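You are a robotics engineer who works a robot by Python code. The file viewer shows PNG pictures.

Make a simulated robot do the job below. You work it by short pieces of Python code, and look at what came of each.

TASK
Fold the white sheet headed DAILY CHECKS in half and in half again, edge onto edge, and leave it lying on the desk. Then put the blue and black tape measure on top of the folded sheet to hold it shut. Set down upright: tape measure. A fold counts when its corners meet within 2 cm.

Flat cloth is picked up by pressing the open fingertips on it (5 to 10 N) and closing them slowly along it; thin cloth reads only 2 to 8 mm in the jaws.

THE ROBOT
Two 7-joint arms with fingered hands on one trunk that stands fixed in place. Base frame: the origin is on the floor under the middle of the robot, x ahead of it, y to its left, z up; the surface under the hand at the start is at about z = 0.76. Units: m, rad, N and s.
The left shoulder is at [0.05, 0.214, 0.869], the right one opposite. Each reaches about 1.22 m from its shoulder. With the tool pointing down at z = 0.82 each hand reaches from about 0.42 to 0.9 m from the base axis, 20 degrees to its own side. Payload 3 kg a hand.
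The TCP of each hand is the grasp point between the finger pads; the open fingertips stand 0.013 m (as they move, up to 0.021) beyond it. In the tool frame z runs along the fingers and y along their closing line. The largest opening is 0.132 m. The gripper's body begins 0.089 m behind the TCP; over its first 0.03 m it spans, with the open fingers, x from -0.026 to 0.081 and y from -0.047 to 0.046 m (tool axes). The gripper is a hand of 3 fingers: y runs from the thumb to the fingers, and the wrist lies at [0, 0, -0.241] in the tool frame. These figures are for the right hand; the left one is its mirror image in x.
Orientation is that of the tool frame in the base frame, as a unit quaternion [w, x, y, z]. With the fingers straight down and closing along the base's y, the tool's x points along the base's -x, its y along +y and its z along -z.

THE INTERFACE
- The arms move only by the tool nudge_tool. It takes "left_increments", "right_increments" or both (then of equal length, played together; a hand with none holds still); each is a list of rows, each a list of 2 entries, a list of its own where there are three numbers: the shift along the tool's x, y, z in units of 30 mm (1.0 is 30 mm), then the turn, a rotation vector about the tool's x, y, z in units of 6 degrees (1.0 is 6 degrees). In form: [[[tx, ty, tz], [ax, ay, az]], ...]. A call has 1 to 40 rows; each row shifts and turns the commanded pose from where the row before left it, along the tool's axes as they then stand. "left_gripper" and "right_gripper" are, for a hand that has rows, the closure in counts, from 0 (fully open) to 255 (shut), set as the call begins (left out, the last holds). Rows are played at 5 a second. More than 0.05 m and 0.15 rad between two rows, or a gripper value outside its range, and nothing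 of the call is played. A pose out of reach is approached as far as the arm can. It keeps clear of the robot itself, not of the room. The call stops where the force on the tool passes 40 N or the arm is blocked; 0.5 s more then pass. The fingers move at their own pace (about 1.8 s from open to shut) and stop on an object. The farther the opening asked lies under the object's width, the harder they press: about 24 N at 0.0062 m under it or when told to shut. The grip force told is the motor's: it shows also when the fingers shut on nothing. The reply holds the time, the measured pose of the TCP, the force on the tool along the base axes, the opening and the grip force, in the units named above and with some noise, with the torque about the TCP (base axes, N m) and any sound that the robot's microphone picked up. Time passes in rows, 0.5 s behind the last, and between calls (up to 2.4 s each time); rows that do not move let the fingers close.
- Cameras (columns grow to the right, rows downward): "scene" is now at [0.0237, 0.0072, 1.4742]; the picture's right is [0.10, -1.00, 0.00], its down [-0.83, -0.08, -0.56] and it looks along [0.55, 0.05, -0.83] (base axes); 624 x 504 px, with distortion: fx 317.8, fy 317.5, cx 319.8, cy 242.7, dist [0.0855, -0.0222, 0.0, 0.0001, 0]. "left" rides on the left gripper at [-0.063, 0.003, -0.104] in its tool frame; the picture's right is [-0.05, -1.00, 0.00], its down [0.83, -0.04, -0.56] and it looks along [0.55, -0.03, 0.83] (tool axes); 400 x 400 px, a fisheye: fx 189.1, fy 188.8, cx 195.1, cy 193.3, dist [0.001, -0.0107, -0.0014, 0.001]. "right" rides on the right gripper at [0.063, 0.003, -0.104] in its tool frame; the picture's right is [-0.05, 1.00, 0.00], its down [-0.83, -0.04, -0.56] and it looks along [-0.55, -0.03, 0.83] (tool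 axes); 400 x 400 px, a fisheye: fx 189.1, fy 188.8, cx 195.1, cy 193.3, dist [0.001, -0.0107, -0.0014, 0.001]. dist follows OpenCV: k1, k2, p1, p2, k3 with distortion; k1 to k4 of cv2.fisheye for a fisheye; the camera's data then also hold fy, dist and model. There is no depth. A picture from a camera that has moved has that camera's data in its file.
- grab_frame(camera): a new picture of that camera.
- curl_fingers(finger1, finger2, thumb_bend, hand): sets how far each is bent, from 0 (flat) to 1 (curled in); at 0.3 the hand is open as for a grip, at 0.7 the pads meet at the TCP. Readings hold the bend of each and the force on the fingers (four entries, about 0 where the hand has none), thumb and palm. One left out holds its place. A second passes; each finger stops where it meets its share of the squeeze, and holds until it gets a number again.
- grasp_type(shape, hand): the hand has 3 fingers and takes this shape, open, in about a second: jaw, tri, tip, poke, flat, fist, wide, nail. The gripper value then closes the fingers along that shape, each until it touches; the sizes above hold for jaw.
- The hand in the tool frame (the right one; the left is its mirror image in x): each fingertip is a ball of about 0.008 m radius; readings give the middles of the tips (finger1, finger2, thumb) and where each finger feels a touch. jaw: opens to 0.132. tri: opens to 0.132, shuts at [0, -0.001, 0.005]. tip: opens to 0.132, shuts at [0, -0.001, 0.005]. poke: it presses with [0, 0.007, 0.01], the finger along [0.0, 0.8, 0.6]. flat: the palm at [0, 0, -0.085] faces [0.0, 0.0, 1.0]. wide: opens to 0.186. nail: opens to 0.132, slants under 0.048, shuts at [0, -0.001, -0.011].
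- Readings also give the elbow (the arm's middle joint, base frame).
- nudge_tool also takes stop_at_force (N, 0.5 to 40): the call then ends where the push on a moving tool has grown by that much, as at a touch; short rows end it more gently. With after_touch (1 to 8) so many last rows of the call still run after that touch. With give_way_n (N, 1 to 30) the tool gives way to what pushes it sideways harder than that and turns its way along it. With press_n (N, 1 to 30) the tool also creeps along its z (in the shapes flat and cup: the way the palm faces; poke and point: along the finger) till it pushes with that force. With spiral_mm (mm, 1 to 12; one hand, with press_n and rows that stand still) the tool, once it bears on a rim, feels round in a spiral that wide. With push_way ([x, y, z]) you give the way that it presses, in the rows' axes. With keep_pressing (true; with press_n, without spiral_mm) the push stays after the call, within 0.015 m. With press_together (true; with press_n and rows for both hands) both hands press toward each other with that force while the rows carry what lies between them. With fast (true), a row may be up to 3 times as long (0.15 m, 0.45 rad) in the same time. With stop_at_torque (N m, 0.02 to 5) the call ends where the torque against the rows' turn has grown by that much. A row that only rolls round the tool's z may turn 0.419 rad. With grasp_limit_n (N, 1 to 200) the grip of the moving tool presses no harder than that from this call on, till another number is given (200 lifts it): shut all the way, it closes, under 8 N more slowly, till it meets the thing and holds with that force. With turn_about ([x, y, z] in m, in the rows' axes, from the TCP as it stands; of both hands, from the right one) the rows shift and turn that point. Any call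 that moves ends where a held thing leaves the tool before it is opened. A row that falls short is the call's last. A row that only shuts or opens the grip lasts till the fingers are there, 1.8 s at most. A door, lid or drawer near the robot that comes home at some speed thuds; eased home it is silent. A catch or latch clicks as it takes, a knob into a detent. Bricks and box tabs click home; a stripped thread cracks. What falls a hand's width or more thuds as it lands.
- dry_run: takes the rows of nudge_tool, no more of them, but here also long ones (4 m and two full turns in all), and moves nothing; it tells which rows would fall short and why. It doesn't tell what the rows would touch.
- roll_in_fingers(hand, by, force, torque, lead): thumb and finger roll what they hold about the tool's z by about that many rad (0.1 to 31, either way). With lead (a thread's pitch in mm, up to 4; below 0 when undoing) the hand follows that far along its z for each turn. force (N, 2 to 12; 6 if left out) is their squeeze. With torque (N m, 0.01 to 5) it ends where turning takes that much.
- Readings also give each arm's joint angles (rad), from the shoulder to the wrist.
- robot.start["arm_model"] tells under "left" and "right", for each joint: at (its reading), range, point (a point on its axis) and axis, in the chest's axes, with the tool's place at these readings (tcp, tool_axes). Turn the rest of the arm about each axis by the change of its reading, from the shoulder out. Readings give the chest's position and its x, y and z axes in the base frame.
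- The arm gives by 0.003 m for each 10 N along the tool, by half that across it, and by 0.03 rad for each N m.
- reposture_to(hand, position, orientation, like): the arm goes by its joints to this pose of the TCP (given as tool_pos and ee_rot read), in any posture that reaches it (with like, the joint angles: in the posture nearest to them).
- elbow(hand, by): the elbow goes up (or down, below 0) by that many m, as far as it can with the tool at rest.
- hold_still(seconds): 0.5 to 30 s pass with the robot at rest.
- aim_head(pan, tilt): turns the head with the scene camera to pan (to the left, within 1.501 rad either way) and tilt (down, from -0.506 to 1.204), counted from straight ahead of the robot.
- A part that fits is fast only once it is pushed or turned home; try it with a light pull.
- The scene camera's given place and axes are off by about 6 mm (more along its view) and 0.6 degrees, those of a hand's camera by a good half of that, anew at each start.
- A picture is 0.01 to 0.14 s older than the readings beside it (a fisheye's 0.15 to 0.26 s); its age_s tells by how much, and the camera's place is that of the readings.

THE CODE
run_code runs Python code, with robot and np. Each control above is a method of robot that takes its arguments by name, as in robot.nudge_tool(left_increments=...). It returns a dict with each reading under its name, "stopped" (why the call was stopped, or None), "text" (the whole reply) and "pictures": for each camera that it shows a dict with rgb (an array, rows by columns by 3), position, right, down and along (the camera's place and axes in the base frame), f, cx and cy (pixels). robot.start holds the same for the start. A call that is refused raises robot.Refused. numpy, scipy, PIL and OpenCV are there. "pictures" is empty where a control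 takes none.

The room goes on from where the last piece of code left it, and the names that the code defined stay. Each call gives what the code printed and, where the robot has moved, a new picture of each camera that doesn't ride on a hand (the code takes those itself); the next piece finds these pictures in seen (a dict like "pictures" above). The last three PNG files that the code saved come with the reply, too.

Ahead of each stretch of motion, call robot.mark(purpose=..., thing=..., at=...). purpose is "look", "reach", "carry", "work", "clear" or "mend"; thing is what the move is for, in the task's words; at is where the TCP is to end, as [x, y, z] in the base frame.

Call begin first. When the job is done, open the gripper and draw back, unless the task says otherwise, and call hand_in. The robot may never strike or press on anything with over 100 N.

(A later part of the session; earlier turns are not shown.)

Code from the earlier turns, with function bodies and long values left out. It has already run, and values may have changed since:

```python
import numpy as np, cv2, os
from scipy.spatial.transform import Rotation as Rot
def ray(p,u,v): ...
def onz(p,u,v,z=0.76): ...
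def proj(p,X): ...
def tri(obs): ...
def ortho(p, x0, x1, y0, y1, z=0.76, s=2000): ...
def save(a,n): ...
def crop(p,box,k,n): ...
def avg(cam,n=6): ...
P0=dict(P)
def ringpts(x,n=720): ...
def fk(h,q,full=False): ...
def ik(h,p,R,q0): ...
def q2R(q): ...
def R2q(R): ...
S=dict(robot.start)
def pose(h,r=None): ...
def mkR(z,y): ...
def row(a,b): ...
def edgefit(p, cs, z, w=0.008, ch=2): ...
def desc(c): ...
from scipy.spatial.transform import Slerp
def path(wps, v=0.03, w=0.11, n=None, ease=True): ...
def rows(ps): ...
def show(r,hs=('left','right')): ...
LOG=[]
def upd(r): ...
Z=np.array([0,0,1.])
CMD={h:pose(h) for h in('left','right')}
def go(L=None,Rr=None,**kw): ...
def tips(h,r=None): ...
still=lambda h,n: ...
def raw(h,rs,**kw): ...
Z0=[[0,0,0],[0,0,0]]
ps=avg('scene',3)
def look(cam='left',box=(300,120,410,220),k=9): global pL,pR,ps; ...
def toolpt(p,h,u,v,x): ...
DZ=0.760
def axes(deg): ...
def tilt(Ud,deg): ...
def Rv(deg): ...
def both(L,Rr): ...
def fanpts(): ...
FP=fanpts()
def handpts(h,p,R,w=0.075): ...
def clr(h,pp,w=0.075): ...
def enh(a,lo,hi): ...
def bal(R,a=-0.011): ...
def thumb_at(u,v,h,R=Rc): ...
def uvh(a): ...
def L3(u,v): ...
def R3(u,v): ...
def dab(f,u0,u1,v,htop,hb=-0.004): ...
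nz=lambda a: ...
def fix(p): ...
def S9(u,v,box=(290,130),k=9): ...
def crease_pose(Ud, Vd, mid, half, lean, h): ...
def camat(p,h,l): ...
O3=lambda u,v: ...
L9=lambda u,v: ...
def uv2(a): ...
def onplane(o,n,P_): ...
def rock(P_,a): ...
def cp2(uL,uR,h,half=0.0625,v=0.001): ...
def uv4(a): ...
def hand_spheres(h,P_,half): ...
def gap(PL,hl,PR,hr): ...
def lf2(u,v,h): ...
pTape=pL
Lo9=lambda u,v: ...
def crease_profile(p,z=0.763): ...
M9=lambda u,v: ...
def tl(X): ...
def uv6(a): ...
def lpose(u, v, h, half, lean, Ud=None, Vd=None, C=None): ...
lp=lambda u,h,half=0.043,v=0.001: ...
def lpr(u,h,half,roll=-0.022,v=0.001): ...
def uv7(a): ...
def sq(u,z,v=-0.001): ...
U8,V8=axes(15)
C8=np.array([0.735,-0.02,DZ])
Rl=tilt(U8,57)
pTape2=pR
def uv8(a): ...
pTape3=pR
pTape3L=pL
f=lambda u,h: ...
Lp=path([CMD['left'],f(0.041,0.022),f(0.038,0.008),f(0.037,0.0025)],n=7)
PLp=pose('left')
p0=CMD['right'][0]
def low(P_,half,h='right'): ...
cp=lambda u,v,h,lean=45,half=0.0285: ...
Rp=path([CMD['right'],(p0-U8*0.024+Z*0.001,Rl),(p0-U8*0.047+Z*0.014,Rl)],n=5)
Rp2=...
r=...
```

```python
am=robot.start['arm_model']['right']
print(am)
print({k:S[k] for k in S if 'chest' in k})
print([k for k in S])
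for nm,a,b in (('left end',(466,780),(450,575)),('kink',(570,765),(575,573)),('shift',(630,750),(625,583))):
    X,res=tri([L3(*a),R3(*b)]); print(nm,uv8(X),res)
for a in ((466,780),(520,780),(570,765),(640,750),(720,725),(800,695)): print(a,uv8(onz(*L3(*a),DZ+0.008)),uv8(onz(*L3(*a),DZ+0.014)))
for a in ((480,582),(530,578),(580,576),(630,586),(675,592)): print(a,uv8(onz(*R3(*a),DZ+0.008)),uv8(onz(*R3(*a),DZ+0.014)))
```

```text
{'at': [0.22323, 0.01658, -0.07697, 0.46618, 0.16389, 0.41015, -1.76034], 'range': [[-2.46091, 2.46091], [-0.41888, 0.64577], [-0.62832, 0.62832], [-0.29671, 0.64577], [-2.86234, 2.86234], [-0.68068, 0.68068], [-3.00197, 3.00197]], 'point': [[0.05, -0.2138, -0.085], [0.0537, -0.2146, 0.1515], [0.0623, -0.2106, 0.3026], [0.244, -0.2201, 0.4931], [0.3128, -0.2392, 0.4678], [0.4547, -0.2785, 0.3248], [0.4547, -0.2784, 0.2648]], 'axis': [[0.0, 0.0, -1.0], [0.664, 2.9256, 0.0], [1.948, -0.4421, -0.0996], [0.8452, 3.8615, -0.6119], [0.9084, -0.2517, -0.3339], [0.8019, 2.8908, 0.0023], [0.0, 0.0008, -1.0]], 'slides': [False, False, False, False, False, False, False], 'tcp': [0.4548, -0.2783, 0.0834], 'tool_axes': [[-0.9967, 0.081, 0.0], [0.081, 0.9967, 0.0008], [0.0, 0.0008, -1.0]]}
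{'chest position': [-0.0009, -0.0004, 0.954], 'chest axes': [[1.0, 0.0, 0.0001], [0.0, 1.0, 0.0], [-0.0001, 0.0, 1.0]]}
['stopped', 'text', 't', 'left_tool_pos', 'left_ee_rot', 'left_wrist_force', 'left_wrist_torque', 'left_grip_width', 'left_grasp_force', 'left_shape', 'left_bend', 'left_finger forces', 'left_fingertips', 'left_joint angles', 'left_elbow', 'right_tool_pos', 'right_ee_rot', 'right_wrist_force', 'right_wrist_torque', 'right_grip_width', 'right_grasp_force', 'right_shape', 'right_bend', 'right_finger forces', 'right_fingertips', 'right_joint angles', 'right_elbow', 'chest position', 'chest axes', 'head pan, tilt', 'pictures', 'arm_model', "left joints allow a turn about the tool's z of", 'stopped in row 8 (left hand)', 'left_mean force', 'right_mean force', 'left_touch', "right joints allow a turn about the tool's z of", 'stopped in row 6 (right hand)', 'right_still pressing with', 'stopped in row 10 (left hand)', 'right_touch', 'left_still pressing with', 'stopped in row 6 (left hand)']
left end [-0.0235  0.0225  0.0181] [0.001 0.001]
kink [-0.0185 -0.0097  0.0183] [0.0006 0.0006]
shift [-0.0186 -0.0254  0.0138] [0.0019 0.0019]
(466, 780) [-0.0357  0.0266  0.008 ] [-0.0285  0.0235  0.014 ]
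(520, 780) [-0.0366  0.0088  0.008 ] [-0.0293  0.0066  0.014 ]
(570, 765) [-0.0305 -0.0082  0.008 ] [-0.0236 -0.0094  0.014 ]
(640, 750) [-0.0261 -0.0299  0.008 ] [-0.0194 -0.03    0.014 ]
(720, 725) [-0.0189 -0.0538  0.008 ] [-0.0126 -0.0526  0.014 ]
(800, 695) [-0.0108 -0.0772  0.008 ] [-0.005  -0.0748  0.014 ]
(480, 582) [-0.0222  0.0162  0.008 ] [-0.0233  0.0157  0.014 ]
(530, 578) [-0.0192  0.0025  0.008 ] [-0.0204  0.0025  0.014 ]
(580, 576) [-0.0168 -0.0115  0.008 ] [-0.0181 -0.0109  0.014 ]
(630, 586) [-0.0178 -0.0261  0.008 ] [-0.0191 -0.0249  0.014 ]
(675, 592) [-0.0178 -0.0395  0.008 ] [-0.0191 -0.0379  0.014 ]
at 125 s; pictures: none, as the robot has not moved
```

```python
print(type(LOG),len(LOG),type(LOG[0]))
from scipy.optimize import least_squares
data=[]
for e in LOG:
    d=e if isinstance(e,dict) else e[-1]
    for h in('left','right'):
        if h+'_joint angles' in d and h+'_tool_pos' in d:
            q=d[h+'_ee_rot']; data.append((h,np.array(d[h+'_joint angles']),np.array(d[h+'_tool_pos']),Rot.from_quat([q[1],q[2],q[3],q[0]]).as_matrix(),np.array(d[h+'_elbow'])))
print(len(data)); print(robot.start['arm_model']['left'])
```

```text
<class 'list'> 59 <class 'dict'>
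118
{'at': [-0.02356, 0.24819, -0.01553, 0.19234, 0.02286, 0.54245, 1.53554], 'range': [[-2.46091, 2.46091], [-0.41888, 0.64577], [-0.62832, 0.62832], [-0.29671, 0.64577], [-2.86234, 2.86234], [-0.68068, 0.68068], [-3.00197, 3.00197]], 'point': [[0.05, 0.2137, -0.085], [0.1047, 0.2125, 0.1401], [0.2073, 0.2089, 0.2515], [0.4612, 0.1941, 0.403], [0.5368, 0.1906, 0.4072], [0.7081, 0.1827, 0.3106], [0.7081, 0.1827, 0.2506]], 'axis': [[0.0, 0.0, 1.0], [0.0709, 2.9992, 0.0], [-1.4703, 0.0348, 1.3554], [0.1784, 3.995, 0.0911], [-0.9974, 0.0458, -0.0563], [0.1377, 2.9968, 0.0001], [0.0001, 0.0, 1.0]], 'slides': [False, False, False, False, False, False, False], 'tcp': [0.708, 0.1827, 0.0693], 'tool_axes': [[-0.9967, 0.0811, 0.0001], [0.0811, 0.9967, 0.0], [-0.0001, 0.0, -1.0]]}
at 125 s; pictures: none, as the robot has not moved
```

```python
def rx(a): c,s=np.cos(a),np.sin(a); return np.array([[1,0,0],[0,c,-s],[0,s,c]])
def ry(a): c,s=np.cos(a),np.sin(a); return np.array([[c,0,s],[0,1,0],[-s,0,c]])
def rz(a): c,s=np.cos(a),np.sin(a); return np.array([[c,-s,0],[s,c,0],[0,0,1]])
def chain(h,q,L,yaw0=0.0):
    s=1 if h=='right' else -1
    p=np.array([0.05,-s*0.2138,0.869]); R=rz(-s*q[0]); pts=[p.copy()]; ax=[R[:,1]]
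    hinges=[(ry,q[1])]*3+[(rx,s*q[2])]*2+[(ry,q[3])]*4
    for i,(f,a) in enumerate(hinges):
        p=p+R[:,2]*L[i]; pts.append(p.copy()); ax.append(R[:,1] if f is ry else R[:,0]); R=R@f(a)
    el=p.copy(); R=R@rz(s*q[4])
    for i in range(3):
        p=p+R[:,2]*L[9+i]; pts.append(p.copy()); ax.append(R[:,1]); R=R@ry(q[5])
    R=R@rz(s*q[6]+yaw0*s); p=p+R[:,2]*0.2413; pts.append(p.copy()); ax.append(R[:,1])
    return p,R,el,np.array(pts),np.array(ax)
for h in('right','left'):
    m=robot.start['arm_model'][h]; _,R,_,_,_=chain(h,m['at'],np.ones(12)*0.06)
    print(h,np.round(Rot.from_matrix(R.T@np.array(m['tool_axes']).T).as_rotvec(),4))
```

```text
right [-5.0000e-04  2.0000e-04  1.5708e+00]
left [-1.0000e-04  1.0000e-04  1.5708e+00]
at 125 s; pictures: none, as the robot has not moved
```

```python
def ch(h,q,L=None):
    p,R,el,pts,ax=chain(h,q,LL if L is None else L); return p,R@rz(np.pi/2),el,pts,ax
def resid(L):
    o=[]
    for h,q,p,R,e in data:
        a,_,el,_,_=ch(h,q,L); o+=list(a-p)+list((el-e)*0.3)
    for h in('left','right'):
        m=robot.start['arm_model'][h]; _,_,_,pts,_=ch(h,m['at'],L); P=np.array(m['point'])+np.array([0,0,0.954])
        for i,j in((3,1),(5,2),(9,3),(12,5)): o+=list((pts[i]-P[j])*5)
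    return np.r_[o,(L-0.07)*0.002]
sol=least_squares(resid,np.ones(12)*0.07); LL=sol.x; print(np.round(LL,4))
E=np.array([ch(h,q)[0]-p for h,q,p,R,e in data]); print(E.std(0),np.abs(E).max(0))
E=np.array([ch(h,q)[2]-e for h,q,p,R,e in data]); print(E.mean(0),E.std(0))
qR=np.array(S['right_joint angles']); _,_,_,pts,ax=ch('right',qR); print(np.round(pts,3))
im=ps['rgb'].copy() if ps['rgb'].dtype==np.uint8 else np.clip(ps['rgb'],0,255).astype(np.uint8)
import cv2
im=cv2.resize(im,None,fx=2,fy=2)
for h in('left','right'):
    _,_,_,pts,ax=ch(h,np.array(S[h+'_joint angles']))
    for p_,a_ in zip(pts,ax):
        try:
            A=np.ravel(proj(ps,p_-a_*0.06));B=np.ravel(proj(ps,p_+a_*0.06))
            cv2.line(im,(int(A[0]*2),int(A[1]*2)),(int(B[0]*2),int(B[1]*2)),(255,0,0),2)
        except Exception as e: print(e)
from PIL import Image
Image.fromarray(im).save('s.png')
```

```text
[0.0856 0.0747 0.0763 0.0764 0.0751 0.0716 0.0881 0.063  0.0806 0.1426
 0.0728 0.0777]
[0.00119189 0.00089443 0.00133233] [0.00309255 0.0026174  0.00389028]
[-4.57746215e-04 -3.31706517e-04  9.05052743e-06] [0.00165241 0.00160179 0.00191318]
[[ 0.05  -0.214  0.869]
 [ 0.05  -0.214  0.955]
 [ 0.063 -0.207  1.028]
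 [ 0.09  -0.193  1.098]
 [ 0.129 -0.173  1.16 ]
 [ 0.179 -0.187  1.214]
 [ 0.227 -0.229  1.247]
 [ 0.31  -0.258  1.256]
 [ 0.37  -0.257  1.239]
 [ 0.429 -0.227  1.193]
 [ 0.474 -0.138  1.09 ]
 [ 0.507 -0.103  1.036]
 [ 0.552 -0.077  0.979]
 [ 0.719 -0.037  0.809]]
at 125 s; pictures: s.png
```

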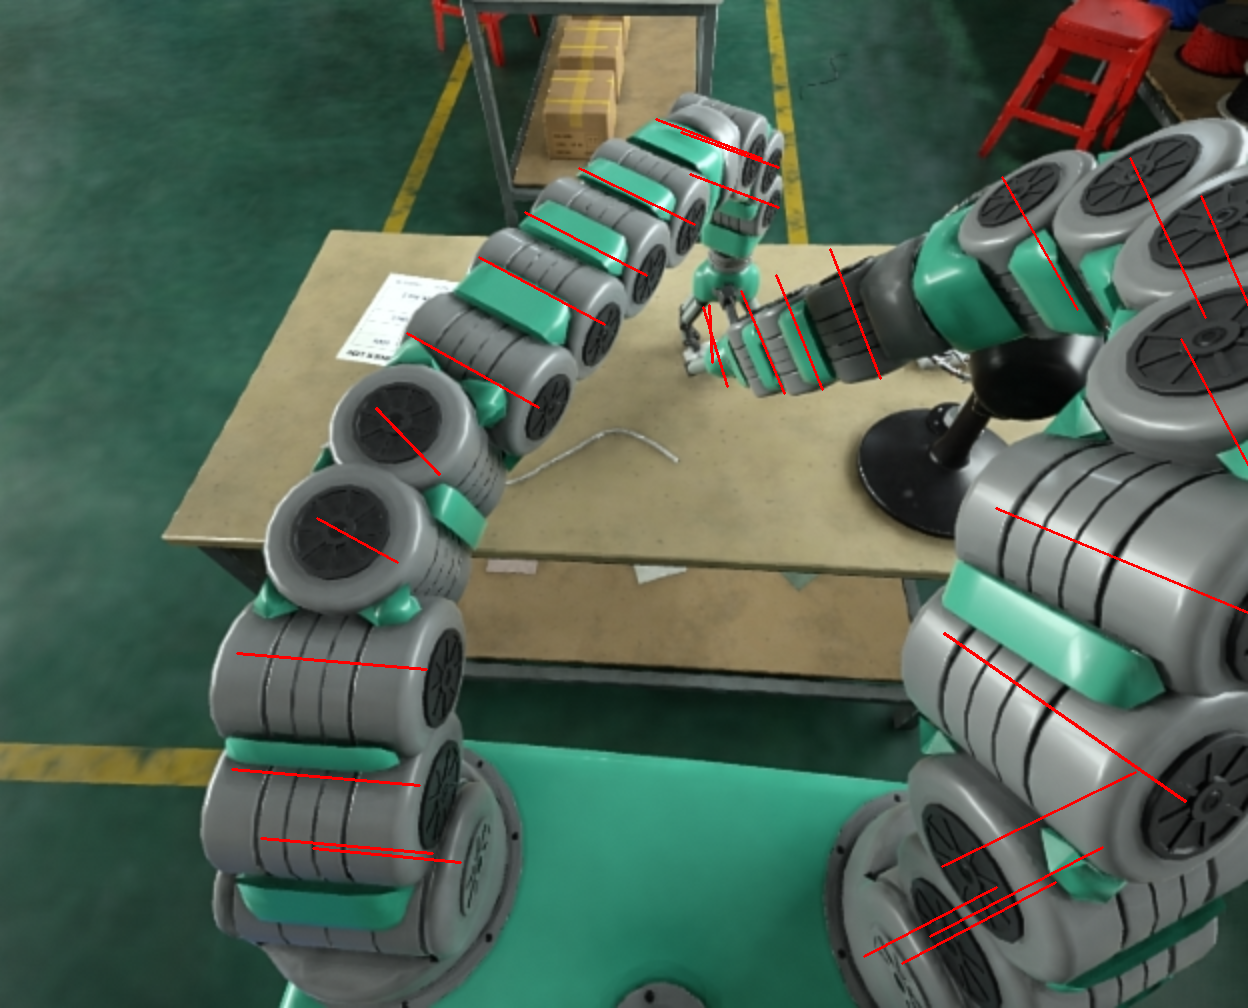

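```python
RNG=np.array(robot.start['arm_model']['right']['range'])
def arm_spheres(h,q):
    p,R,el,pts,ax=ch(h,q); C=[];r=[]
    for i in range(1,13):
        for k in(-1,0,1): C.append(pts[i]+ax[i]*k*(0.03 if i<10 else 0.022)); r.append(0.045 if i<10 else 0.04)
    for k in(0.33,0.66): C.append(pts[9]*(1-k)+pts[10]*k); r.append(0.058)
    for z,rr in((-0.19,0.045),(-0.15,0.04),(-0.11,0.05)): C.append(p+R[:,2]*z); r.append(rr)
    return np.array(C),np.array(r)
def armclr(h,q):
    C,r=arm_spheres(h,q); D=np.linalg.norm(C[:,None]-FP[None],axis=2)-r[:,None]; i,j=np.unravel_index(D.argmin(),D.shape); return round(float(D.min()),3),int(i)//3+1,np.round(FP[j],2).tolist()
def jac(h,q):
    p,R,*_=ch(h,q); J=np.zeros((6,7))
    for i in range(7):
        d=q.copy(); d[i]+=1e-5; p2,R2,*_=ch(h,d); J[:3,i]=(p2-p)/1e-5; J[3:,i]=Rot.from_matrix(R2@R.T).as_rotvec()/1e-5
    return p,R,J
def simik(h,q,poses,W=np.ones(7)):
    q=np.array(q,float); out=[]
    for P_,R_ in poses:
        for it in range(12):
            p,R,J=jac(h,q); e=np.r_[P_-p,Rot.from_matrix(R_@R.T).as_rotvec()]
            if np.linalg.norm(e)<2e-4: break
            w=W.copy()
            for _ in range(3):
                Jw=J*w; dq=w*(Jw.T@np.linalg.solve(Jw@Jw.T+1e-5*np.eye(6),e))
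                bad=((q+dq<RNG[:,0])|(q+dq>RNG[:,1]))&(w>0)
                if not bad.any(): break
                w=np.where(bad,0,w)
            m=np.abs(dq).max(); q=np.clip(q+dq*min(1,0.1/m),RNG[:,0],RNG[:,1])
        out.append(q.copy())
    return np.array(out)
print(len(FP),FP.min(0),FP.max(0)); print('now',armclr('right',qR))
q0=np.array([-0.335,0.262,0.178,0.555,-0.023,-0.29,-0.293])
for W in (np.ones(7),1/np.array([1,3,2,4,1,3,1.]),1/np.sqrt([1,3,2,4,1,3,1.])):
    Q=simik('right',q0,Rp+Rp2,W); print(np.round(Q[-1],3))
print(qR)
for v in(-0.0105,-0.0385):
    Q=simik('right',qR,path([CMD['right'],cp(-0.014,v,0)],n=4)); print(v,np.round(Q[-1],3),armclr('right',Q[-1]))
```

```text
540 [ 0.4559987  -0.47932991  0.88997596] [ 0.67368063 -0.22165005  1.15988028]
now (0.076, 13, [0.48, -0.28, 1.05])
[-0.531  0.194  0.586  0.513  0.484 -0.217 -0.055]
[-0.462  0.208  0.439  0.524  0.441 -0.194  0.233]
[-0.498  0.201  0.517  0.518  0.468 -0.206  0.078]
[-0.48   0.204  0.494  0.52   0.45  -0.201  0.12 ]
-0.0105 [-0.53   0.228  0.539  0.505  0.367 -0.204  0.142] (0.058, 9, [0.48, -0.3, 1.07])
-0.0385 [-0.475  0.228  0.541  0.504  0.341 -0.19   0.121] (0.042, 13, [0.48, -0.28, 1.05])
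at 125 s; pictures: none, as the robot has not moved
```

```python
WI=1/np.array([1,3,2,4,1,3,1.])**0.65
U9,V9=axes(20)
cp=lambda u,v,h,lean=46,half=0.029: crease_pose(U9,V9,C8+U8*u+V8*v,half,lean,h)
PLp=pose('left')
A=path([CMD['right'],cp(-0.0155,-0.0125,0.02),cp(-0.0155,-0.0125,0.006)],n=5)+[cp(-0.0155,-0.0125,h) for h in(0.002,-0.0005,-0.0015,-0.0015)]
B=[A[-1],cp(-0.0155,-0.0125,0.005),cp(-0.015,-0.018,0.015),cp(-0.0135,-0.033,0.018),cp(-0.0125,-0.0405,0.011)]+[cp(-0.0125,-0.0405,h) for h in(0.004,0.0005,-0.0015,-0.0015)]
Q=simik('right',qR,A+B,WI); print([armclr('right',q)[0] for q in Q]); print([gap(PLp,0.033,b,0.029) for b in A+B]); print([low(b,0.029) for b in A+B])
print(robot.dry_run(right_increments=rows(A+B[1:]))['text'])
```

```text
[0.079, 0.076, 0.067, 0.052, 0.047, 0.045, 0.042, 0.041, 0.04, 0.04, 0.04, 0.044, 0.046, 0.037, 0.028, 0.024, 0.022, 0.021, 0.021]
[0.03, 0.03, 0.028, 0.025, 0.022, 0.021, 0.02, 0.02, 0.02, 0.02, 0.02, 0.021, 0.022, 0.014, 0.012, 0.013, 0.013, 0.013, 0.013]
[0.033, 0.032, 0.028, 0.018, 0.009, 0.006, 0.002, -0.0, -0.001, -0.001, -0.001, 0.005, 0.015, 0.018, 0.011, 0.004, 0.0, -0.001, -0.001]
every row is in reach
right fingertips at the last pose, as now bent (base frame): [[0.758, -0.081, 0.783], [0.744, -0.091, 0.766], [0.724, -0.035, 0.766]]
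at 125 s; pictures: scene
```

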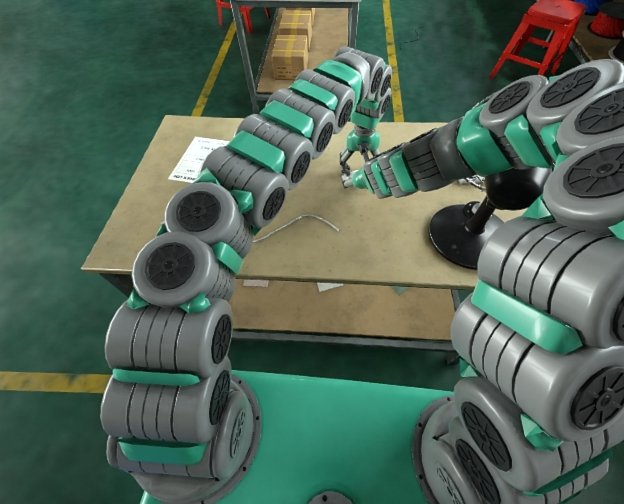

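```python
def cp(u,v,h,hd=18,lean=46,half=0.029): 
    Ud,Vd=axes(hd); return crease_pose(Ud,Vd,C8+U8*u+V8*v,half,lean,h)
for hd in(20,17,15,13):
  for lean in(42,46,52):
    P_=cp(-0.0125,-0.039,0,hd,lean); Q=simik('right',qR,path([CMD['right'],P_],n=4),WI); print(hd,lean,armclr('right',Q[-1]),gap(PLp,0.033,P_,0.029),np.round(Q[-1],2))
# null space
q=Q[-1].copy(); _,_,J=jac('right',q); nv=np.linalg.svd(J)[2][-1]; print(np.round(nv,2))
for s in(-0.3,0.3):
    q2=simik('right',q+s*nv,[P_],WI)[-1]; print(np.round(q2,2),armclr('right',q2),np.round(ch('right',q2)[2],3))
```

```text
20 42 (0.045, 13, [0.48, -0.28, 1.05]) 0.007 [-0.44  0.23  0.48  0.49  0.43 -0.13  0.07]
20 46 (0.023, 13, [0.48, -0.28, 1.05]) 0.013 [-0.44  0.23  0.55  0.5   0.23 -0.16  0.12]
20 52 (0.003, 13, [0.48, -0.27, 1.04]) 0.015 [-0.4   0.24  0.61  0.53 -0.05 -0.2   0.21]
17 42 (0.052, 13, [0.48, -0.28, 1.05]) 0.006 [-0.46  0.23  0.48  0.49  0.47 -0.15  0.09]
17 46 (0.032, 13, [0.48, -0.28, 1.05]) 0.014 [-0.46  0.23  0.55  0.51  0.27 -0.18  0.14]
17 52 (0.008, 13, [0.48, -0.28, 1.06]) 0.016 [-0.43  0.24  0.62  0.53 -0.   -0.22  0.2 ]
15 42 (0.058, 13, [0.48, -0.28, 1.05]) 0.005 [-0.47  0.23  0.48  0.49  0.49 -0.16  0.1 ]
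15 46 (0.038, 13, [0.48, -0.28, 1.05]) 0.014 [-0.47  0.23  0.55  0.51  0.29 -0.19  0.15]
15 52 (0.013, 13, [0.48, -0.28, 1.06]) 0.017 [-0.44  0.24  0.62  0.53  0.03 -0.24  0.22]
13 42 (0.063, 13, [0.48, -0.28, 1.05]) 0.005 [-0.49  0.23  0.48  0.49  0.52 -0.17  0.11]
13 46 (0.043, 13, [0.48, -0.28, 1.06]) 0.013 [-0.49  0.23  0.55  0.51  0.32 -0.21  0.17]
13 52 (0.018, 13, [0.48, -0.28, 1.06]) 0.018 [-0.46  0.24  0.62  0.53  0.06 -0.25  0.23]
[ 0.22  0.04 -0.48  0.04 -0.02 -0.01  0.85]
[-0.46  0.24  0.63  0.53  0.06 -0.25  0.21] (0.018, 13, [0.48, -0.28, 1.06]) [ 0.425 -0.263  1.124]
[-0.4   0.25  0.47  0.54  0.05 -0.25  0.49] (0.038, 13, [0.48, -0.28, 1.06]) [ 0.443 -0.237  1.152]
at 125 s; pictures: none, as the robot has not moved
```

```python
c2=lambda u,v,h: cp(u,v,h,17.5,45)
A=path([CMD['right'],c2(-0.016,-0.0125,0.02),c2(-0.016,-0.0125,0.006)],n=5)+[c2(-0.016,-0.0125,h) for h in(0.002,0.0,-0.0005,-0.0005)]
robot.mark(purpose='work',thing='white sheet DAILY CHECKS',at=[float(x) for x in A[-1][0]])
r=go(Rr=A); show(r); print(armclr('right',np.array(S['right_joint angles'])),[uv8(t) for t in tips('right')])
look('left right')
```

```text
t 127.0 stopped None
left p [0.7844, -0.031, 0.7753] z [ 0.047  0.024 -0.999] y [-0.082  0.996  0.02 ] F [-1.2, -1.0, 7.0] T [-0.12, 0.01, -0.01] w 0.0488 g 0.0 
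   ff [0.1, 0.0, 0.1, 0.0, 0.0, 0.0] tips [[-0.0125, 0.0327, 0.0061], [0.0121, 0.0328, 0.0052], [0.0, -0.0342, 0.0036]] bend [0.55, 0.55, 0.55] 
   q [-0.007, 0.438, -0.229, 0.086, 0.07, 0.476, 2.096] elbow [0.5527, 0.06, 1.1409]
right p [0.7245, -0.0373, 0.7788] z [ 0.683  0.198 -0.703] y [ 0.42  -0.894  0.156] F [0.4, 1.6, 9.6] T [0.14, 0.03, -0.06] w 0.0408 g 0.1 
   ff [0.0, 0.0, 0.1, 0.1, 4.6, 0.0] tips [[0.0124, 0.0274, 0.0046], [-0.0121, 0.0278, 0.0045], [0.0, -0.0293, 0.0038]] bend [0.58, 0.58, 0.57] 
   q [-0.483, 0.229, 0.52, 0.51, 0.309, -0.187, 0.176] elbow [0.4383, -0.2301, 1.1659]
(0.053, 13, [0.48, -0.28, 1.06]) [array([ 0.0019, -0.0377,  0.0284]), array([-0.0148, -0.0438,  0.0116]), array([-0.017 ,  0.0146,  0.0116])]
at 127 s; pictures: scene, l.png, r.png, s.png
```

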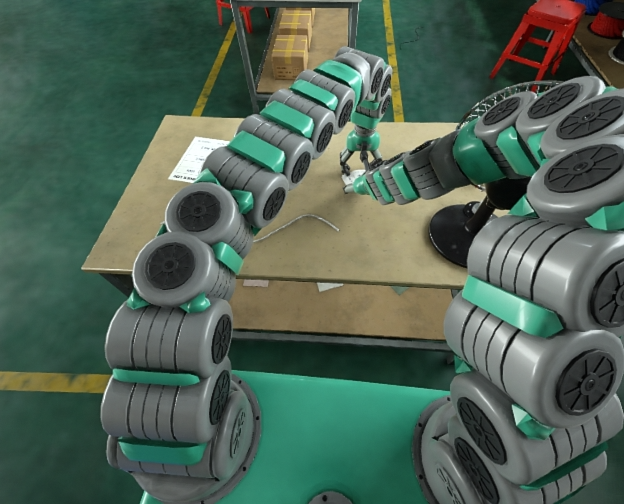

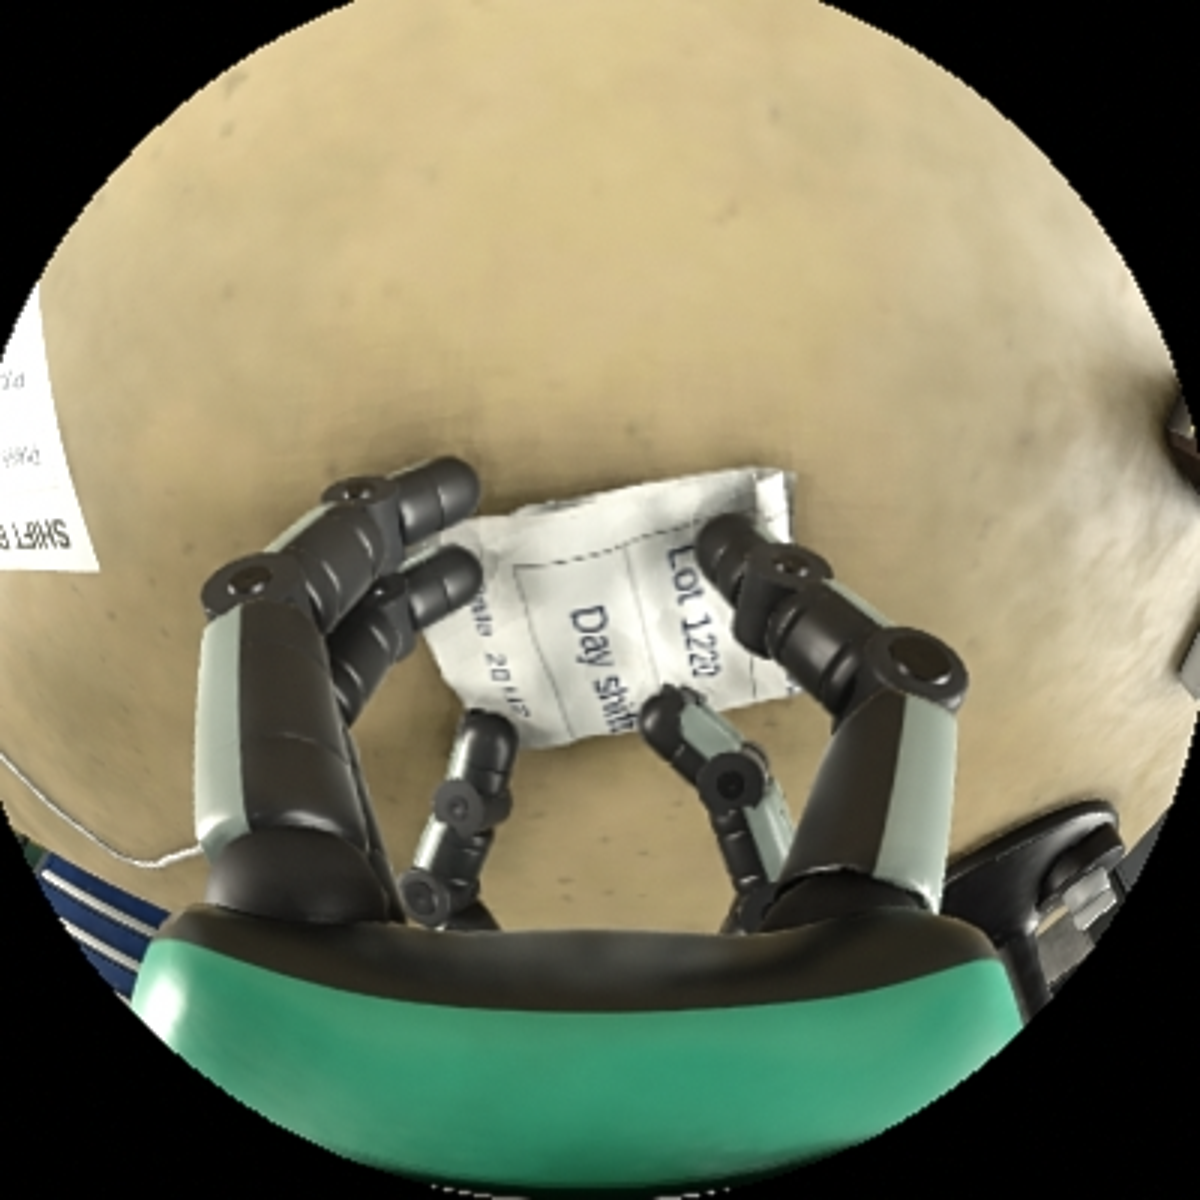

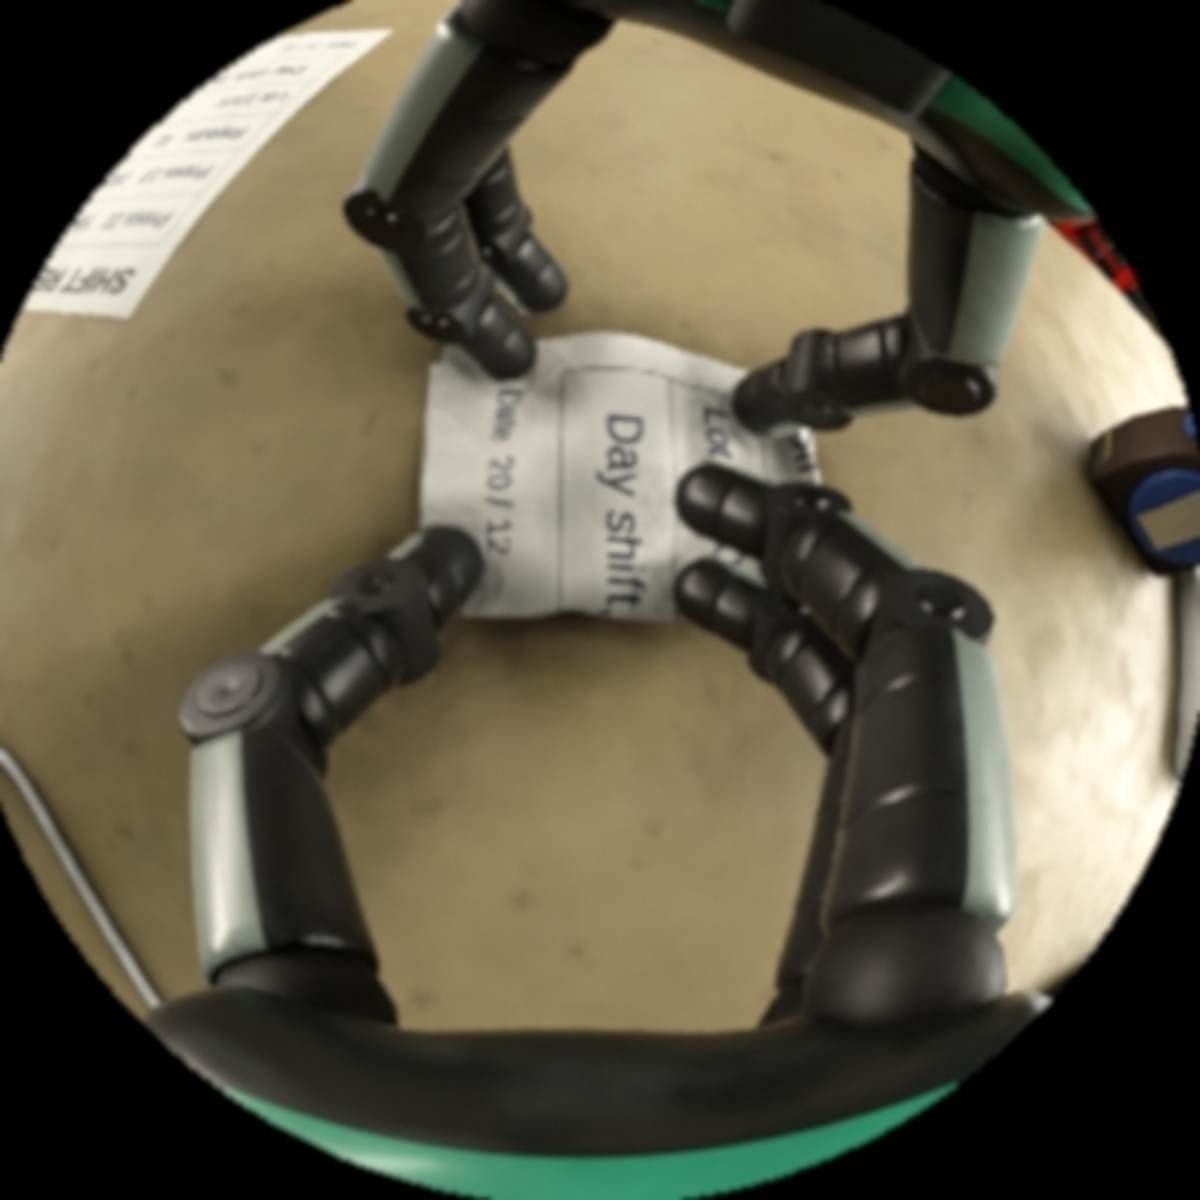

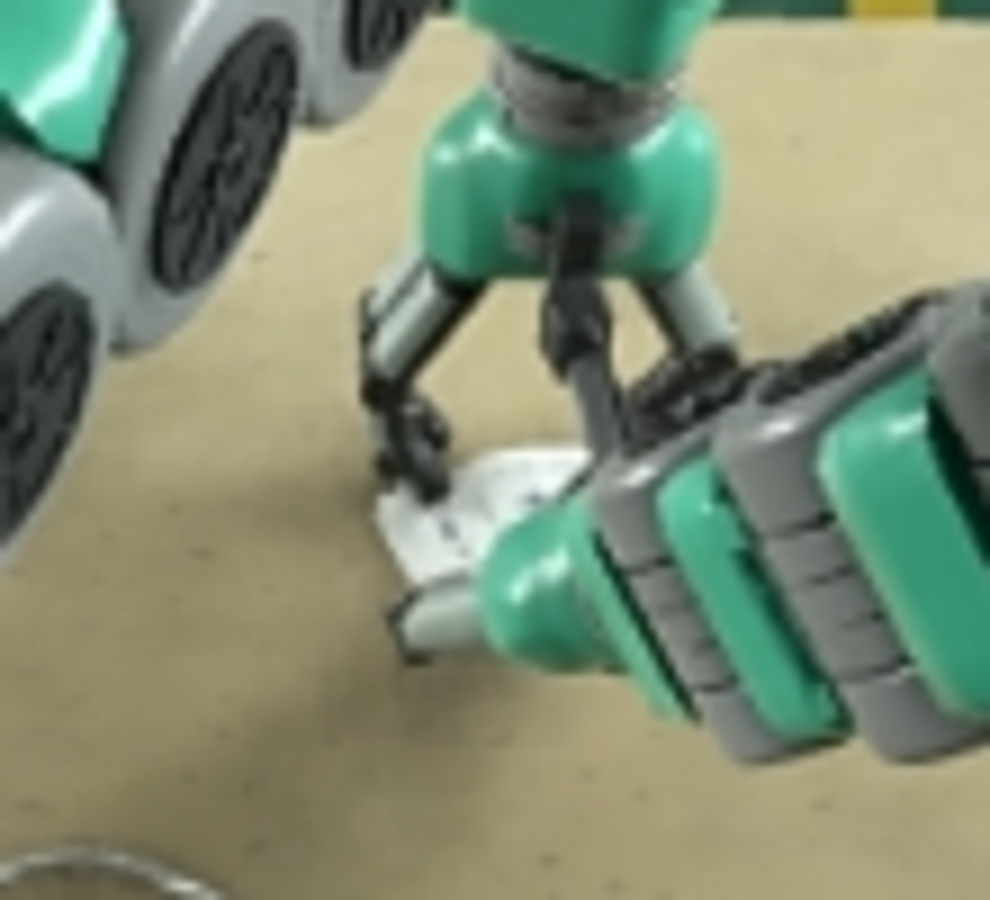

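```python
B=[CMD['right'],c2(-0.016,-0.0125,0.006),c2(-0.0155,-0.018,0.016),c2(-0.014,-0.032,0.019),c2(-0.0125,-0.038,0.012)]+[c2(-0.0125,-0.038,h) for h in(0.005,0.001,-0.0005,-0.0005)]
Q=simik('right',np.array(S['right_joint angles']),B,WI); print([armclr('right',q)[0] for q in Q],[gap(pose('left'),0.033,b,0.029) for b in B])
robot.mark(purpose='work',thing='white sheet DAILY CHECKS',at=[float(x) for x in B[-1][0]])
r=go(Rr=B); show(r); print(armclr('right',np.array(S['right_joint angles'])),[uv8(t) for t in tips('right')])
look('left right')
```

```text
[0.055, 0.059, 0.061, 0.052, 0.044, 0.04, 0.038, 0.038, 0.038] [0.018, 0.019, 0.021, 0.015, 0.013, 0.013, 0.013, 0.012, 0.012]
t 128.7 stopped None
left p [0.7845, -0.031, 0.7754] z [ 0.047  0.022 -0.999] y [-0.082  0.996  0.018] F [-0.1, 0.4, 7.0] T [-0.13, 0.01, -0.01] w 0.0486 g 0.1 
   ff [0.0, 0.0, 0.1, 0.0, 0.0, 0.0] tips [[-0.0125, 0.0327, 0.0061], [0.0121, 0.0328, 0.0052], [0.0, -0.0342, 0.0036]] bend [0.55, 0.55, 0.55] 
   q [-0.005, 0.438, -0.229, 0.086, 0.072, 0.475, 2.094] elbow [0.5547, 0.0621, 1.1409]
right p [0.7343, -0.059, 0.7782] z [ 0.684  0.2   -0.702] y [ 0.419 -0.895  0.153] F [0.1, 2.1, 11.5] T [0.26, 0.05, -0.01] w 0.041 g 0.0 
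   ff [0.0, 0.0, 0.1, 0.0, 5.8, 0.0] tips [[0.0124, 0.0274, 0.0046], [-0.012, 0.0295, 0.005], [0.0, -0.0293, 0.0038]] bend [0.58, 0.57, 0.58] 
   q [-0.442, 0.23, 0.522, 0.503, 0.288, -0.169, 0.159] elbow [0.4433, -0.2525, 1.1665]
(0.035, 13, [0.48, -0.28, 1.05]) [array([ 0.0057, -0.0612,  0.0278]), array([-0.0103, -0.0689,  0.0109]), array([-0.0131, -0.0089,  0.011 ])]
at 129 s; pictures: scene, l.png, r.png, s.png
```

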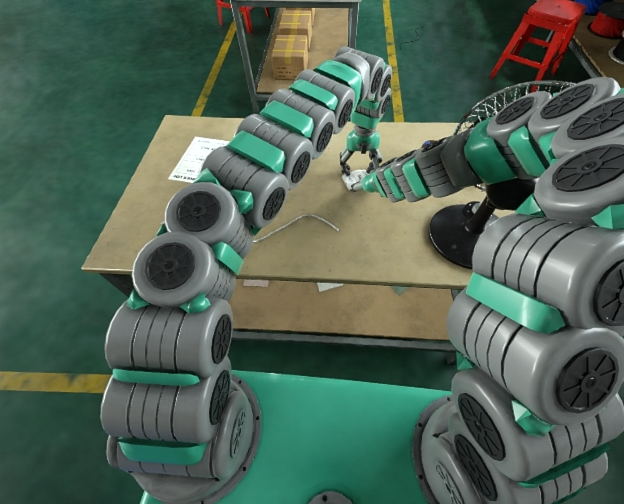

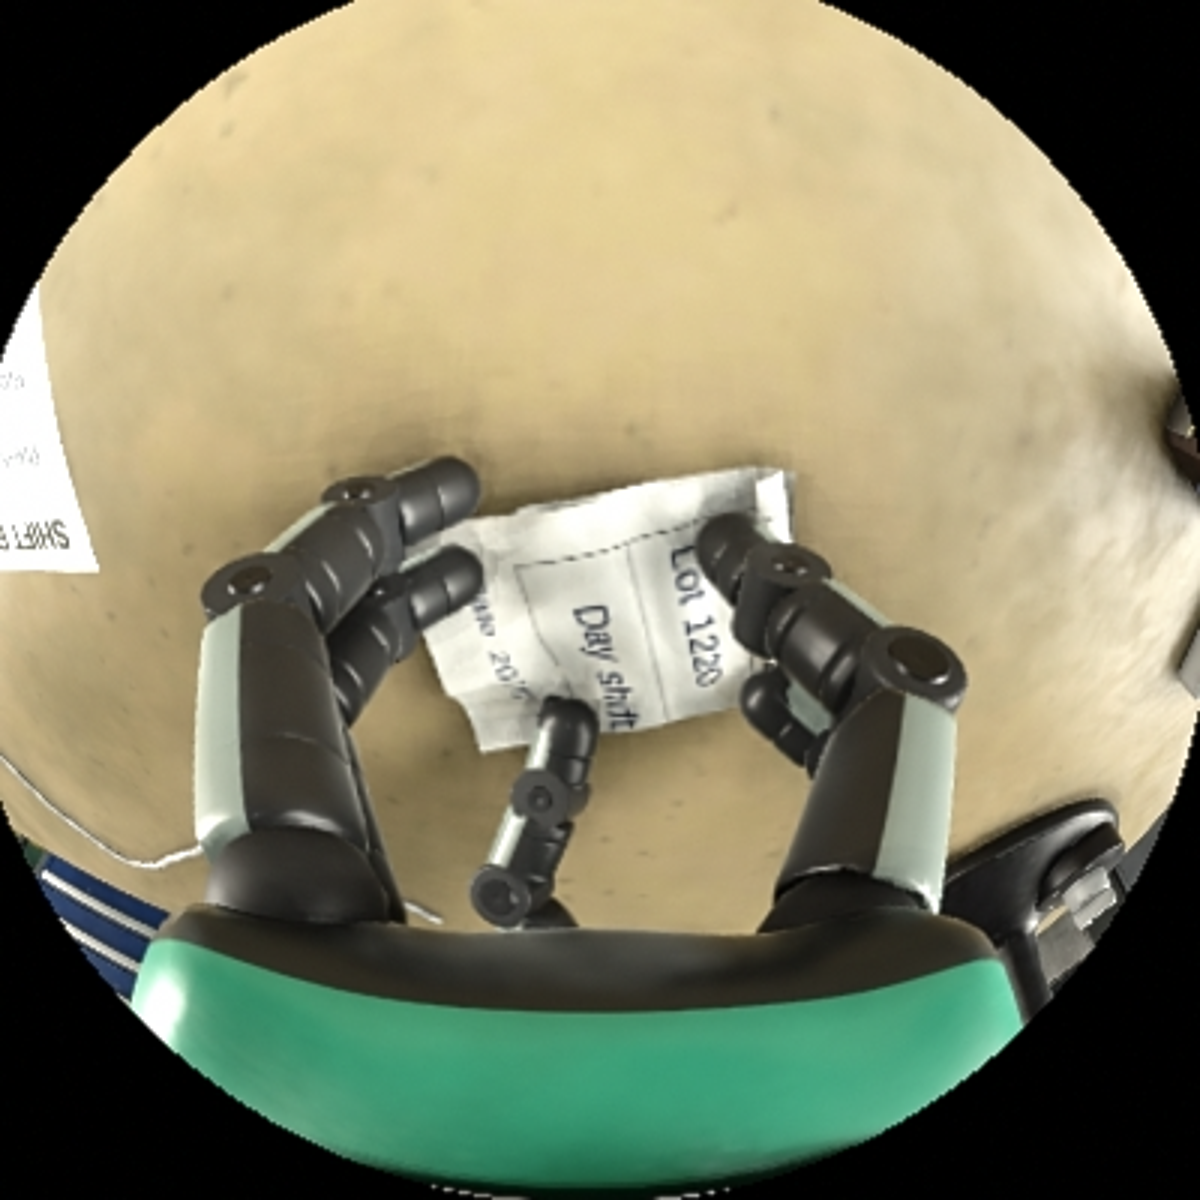

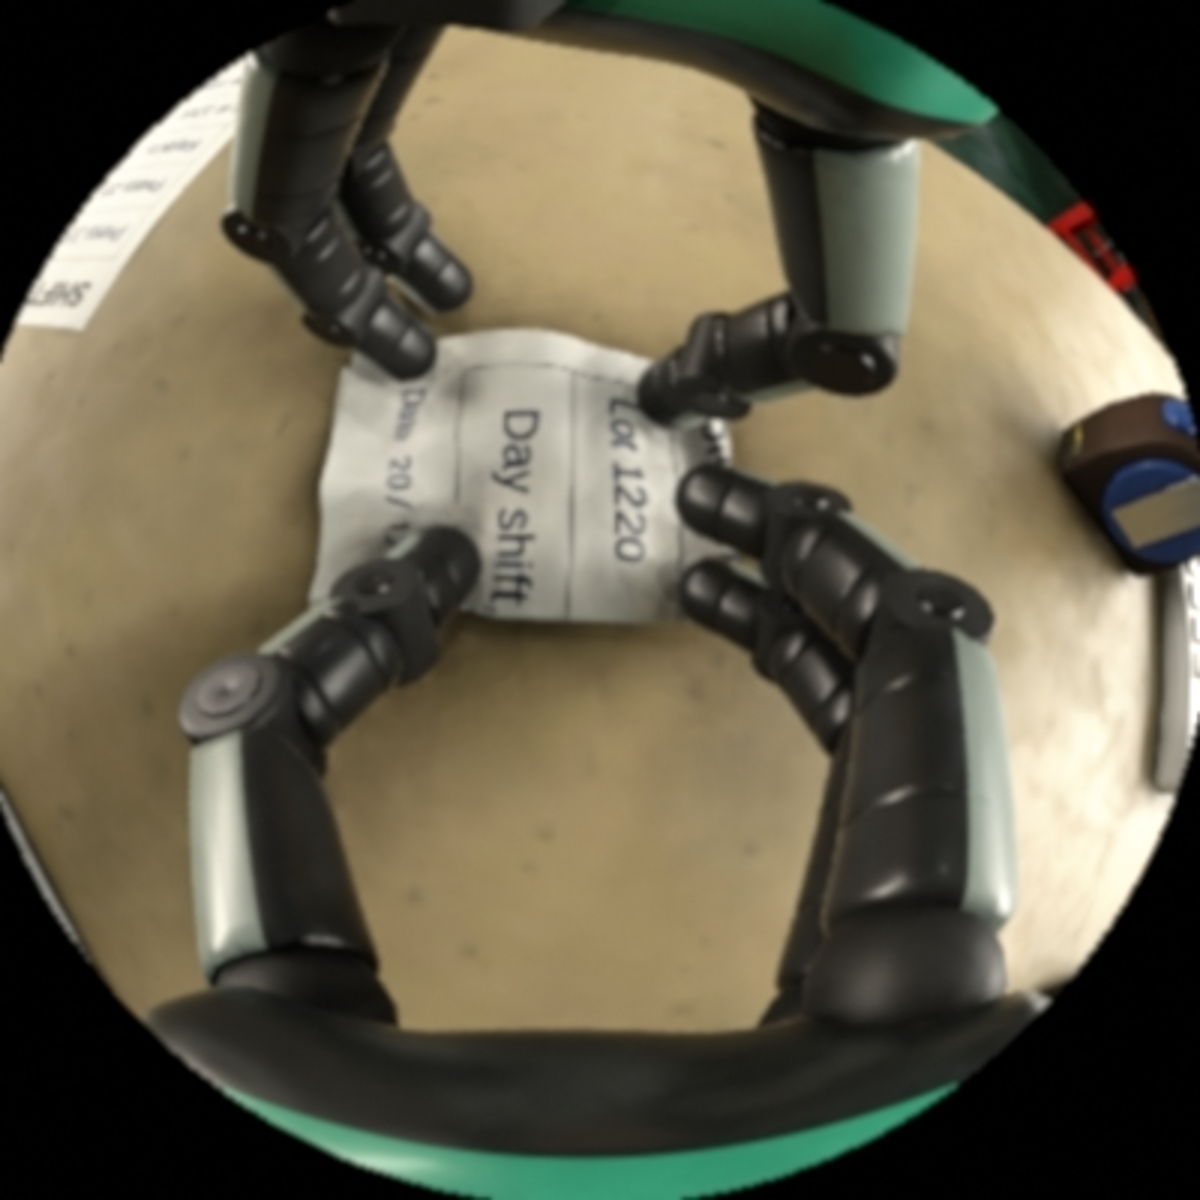

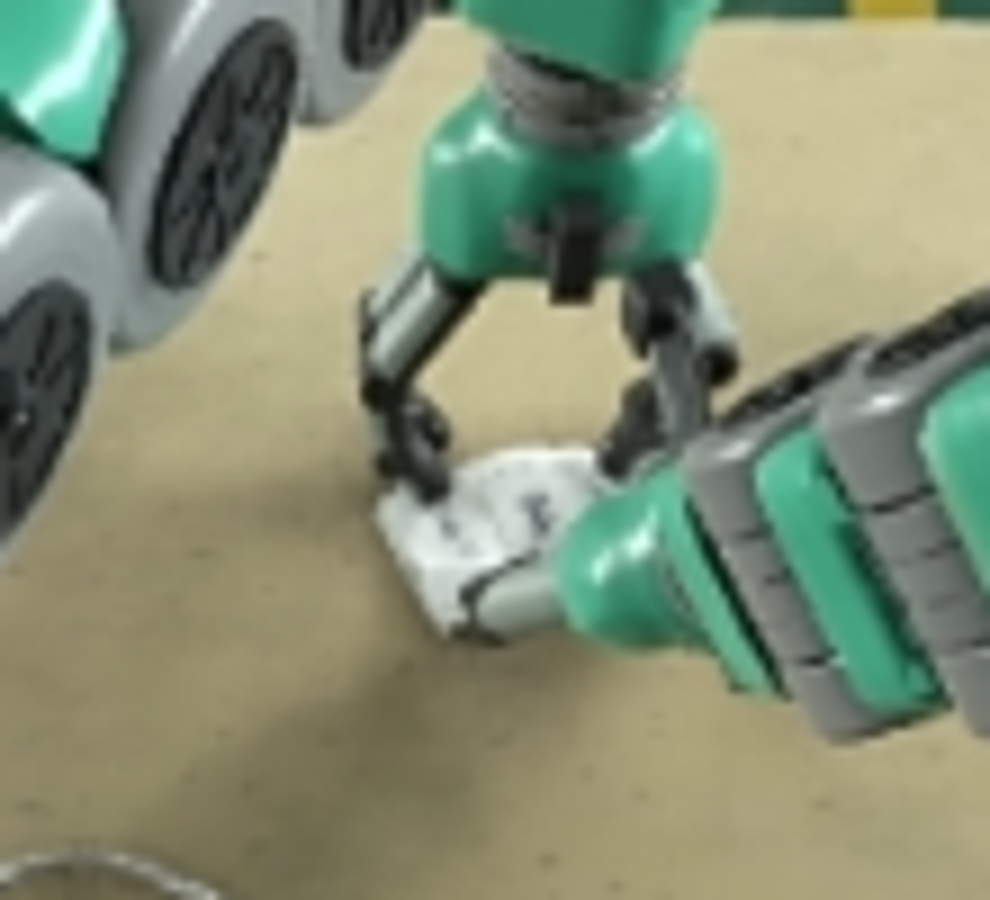

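```python
print(P0.keys())
pR4=avg('right',5)
def cr(p,box,k):
    a=np.clip(p['rgb'],0,255).astype(np.uint8); im=Image.fromarray(a).crop(box); im=im.resize((im.width*k,im.height*k),Image.BICUBIC)
    a=np.array(im).astype(float); return (255*(a/255)**0.65).astype(np.uint8)
def grid(a,box,k):
    a=a.copy()
    for x in range((box[0]//10+1)*10,box[2],10): cv2.line(a,(int((x-box[0]+.5)*k),0),(int((x-box[0]+.5)*k),8),(255,0,0),1); cv2.putText(a,str(x),(int((x-box[0])*k)-10,22),0,0.4,(255,0,0))
    for y in range((box[1]//10+1)*10,box[3],10): cv2.line(a,(0,int((y-box[1]+.5)*k)),(8,int((y-box[1]+.5)*k)),(255,0,0),1); cv2.putText(a,str(y),(10,int((y-box[1]+.5)*k)+4),0,0.4,(255,0,0))
    return a
views=[(pTape2,(165,275,225,335)),(pTape3,(192,265,252,325)),(pR4,(340,130,400,190)),(pTape,(278,25,338,85)),(pTape3L,(340,112,400,172)),(P0['scene'],(415,120,475,180))]
T=[grid(cr(p,b,8),b,8) for p,b in views]
Image.fromarray(np.vstack([np.hstack(T[:3]),np.hstack(T[3:])])).save('t.png')
```

```text
dict_keys(['scene', 'left', 'right'])
at 129 s; pictures: t.png
```

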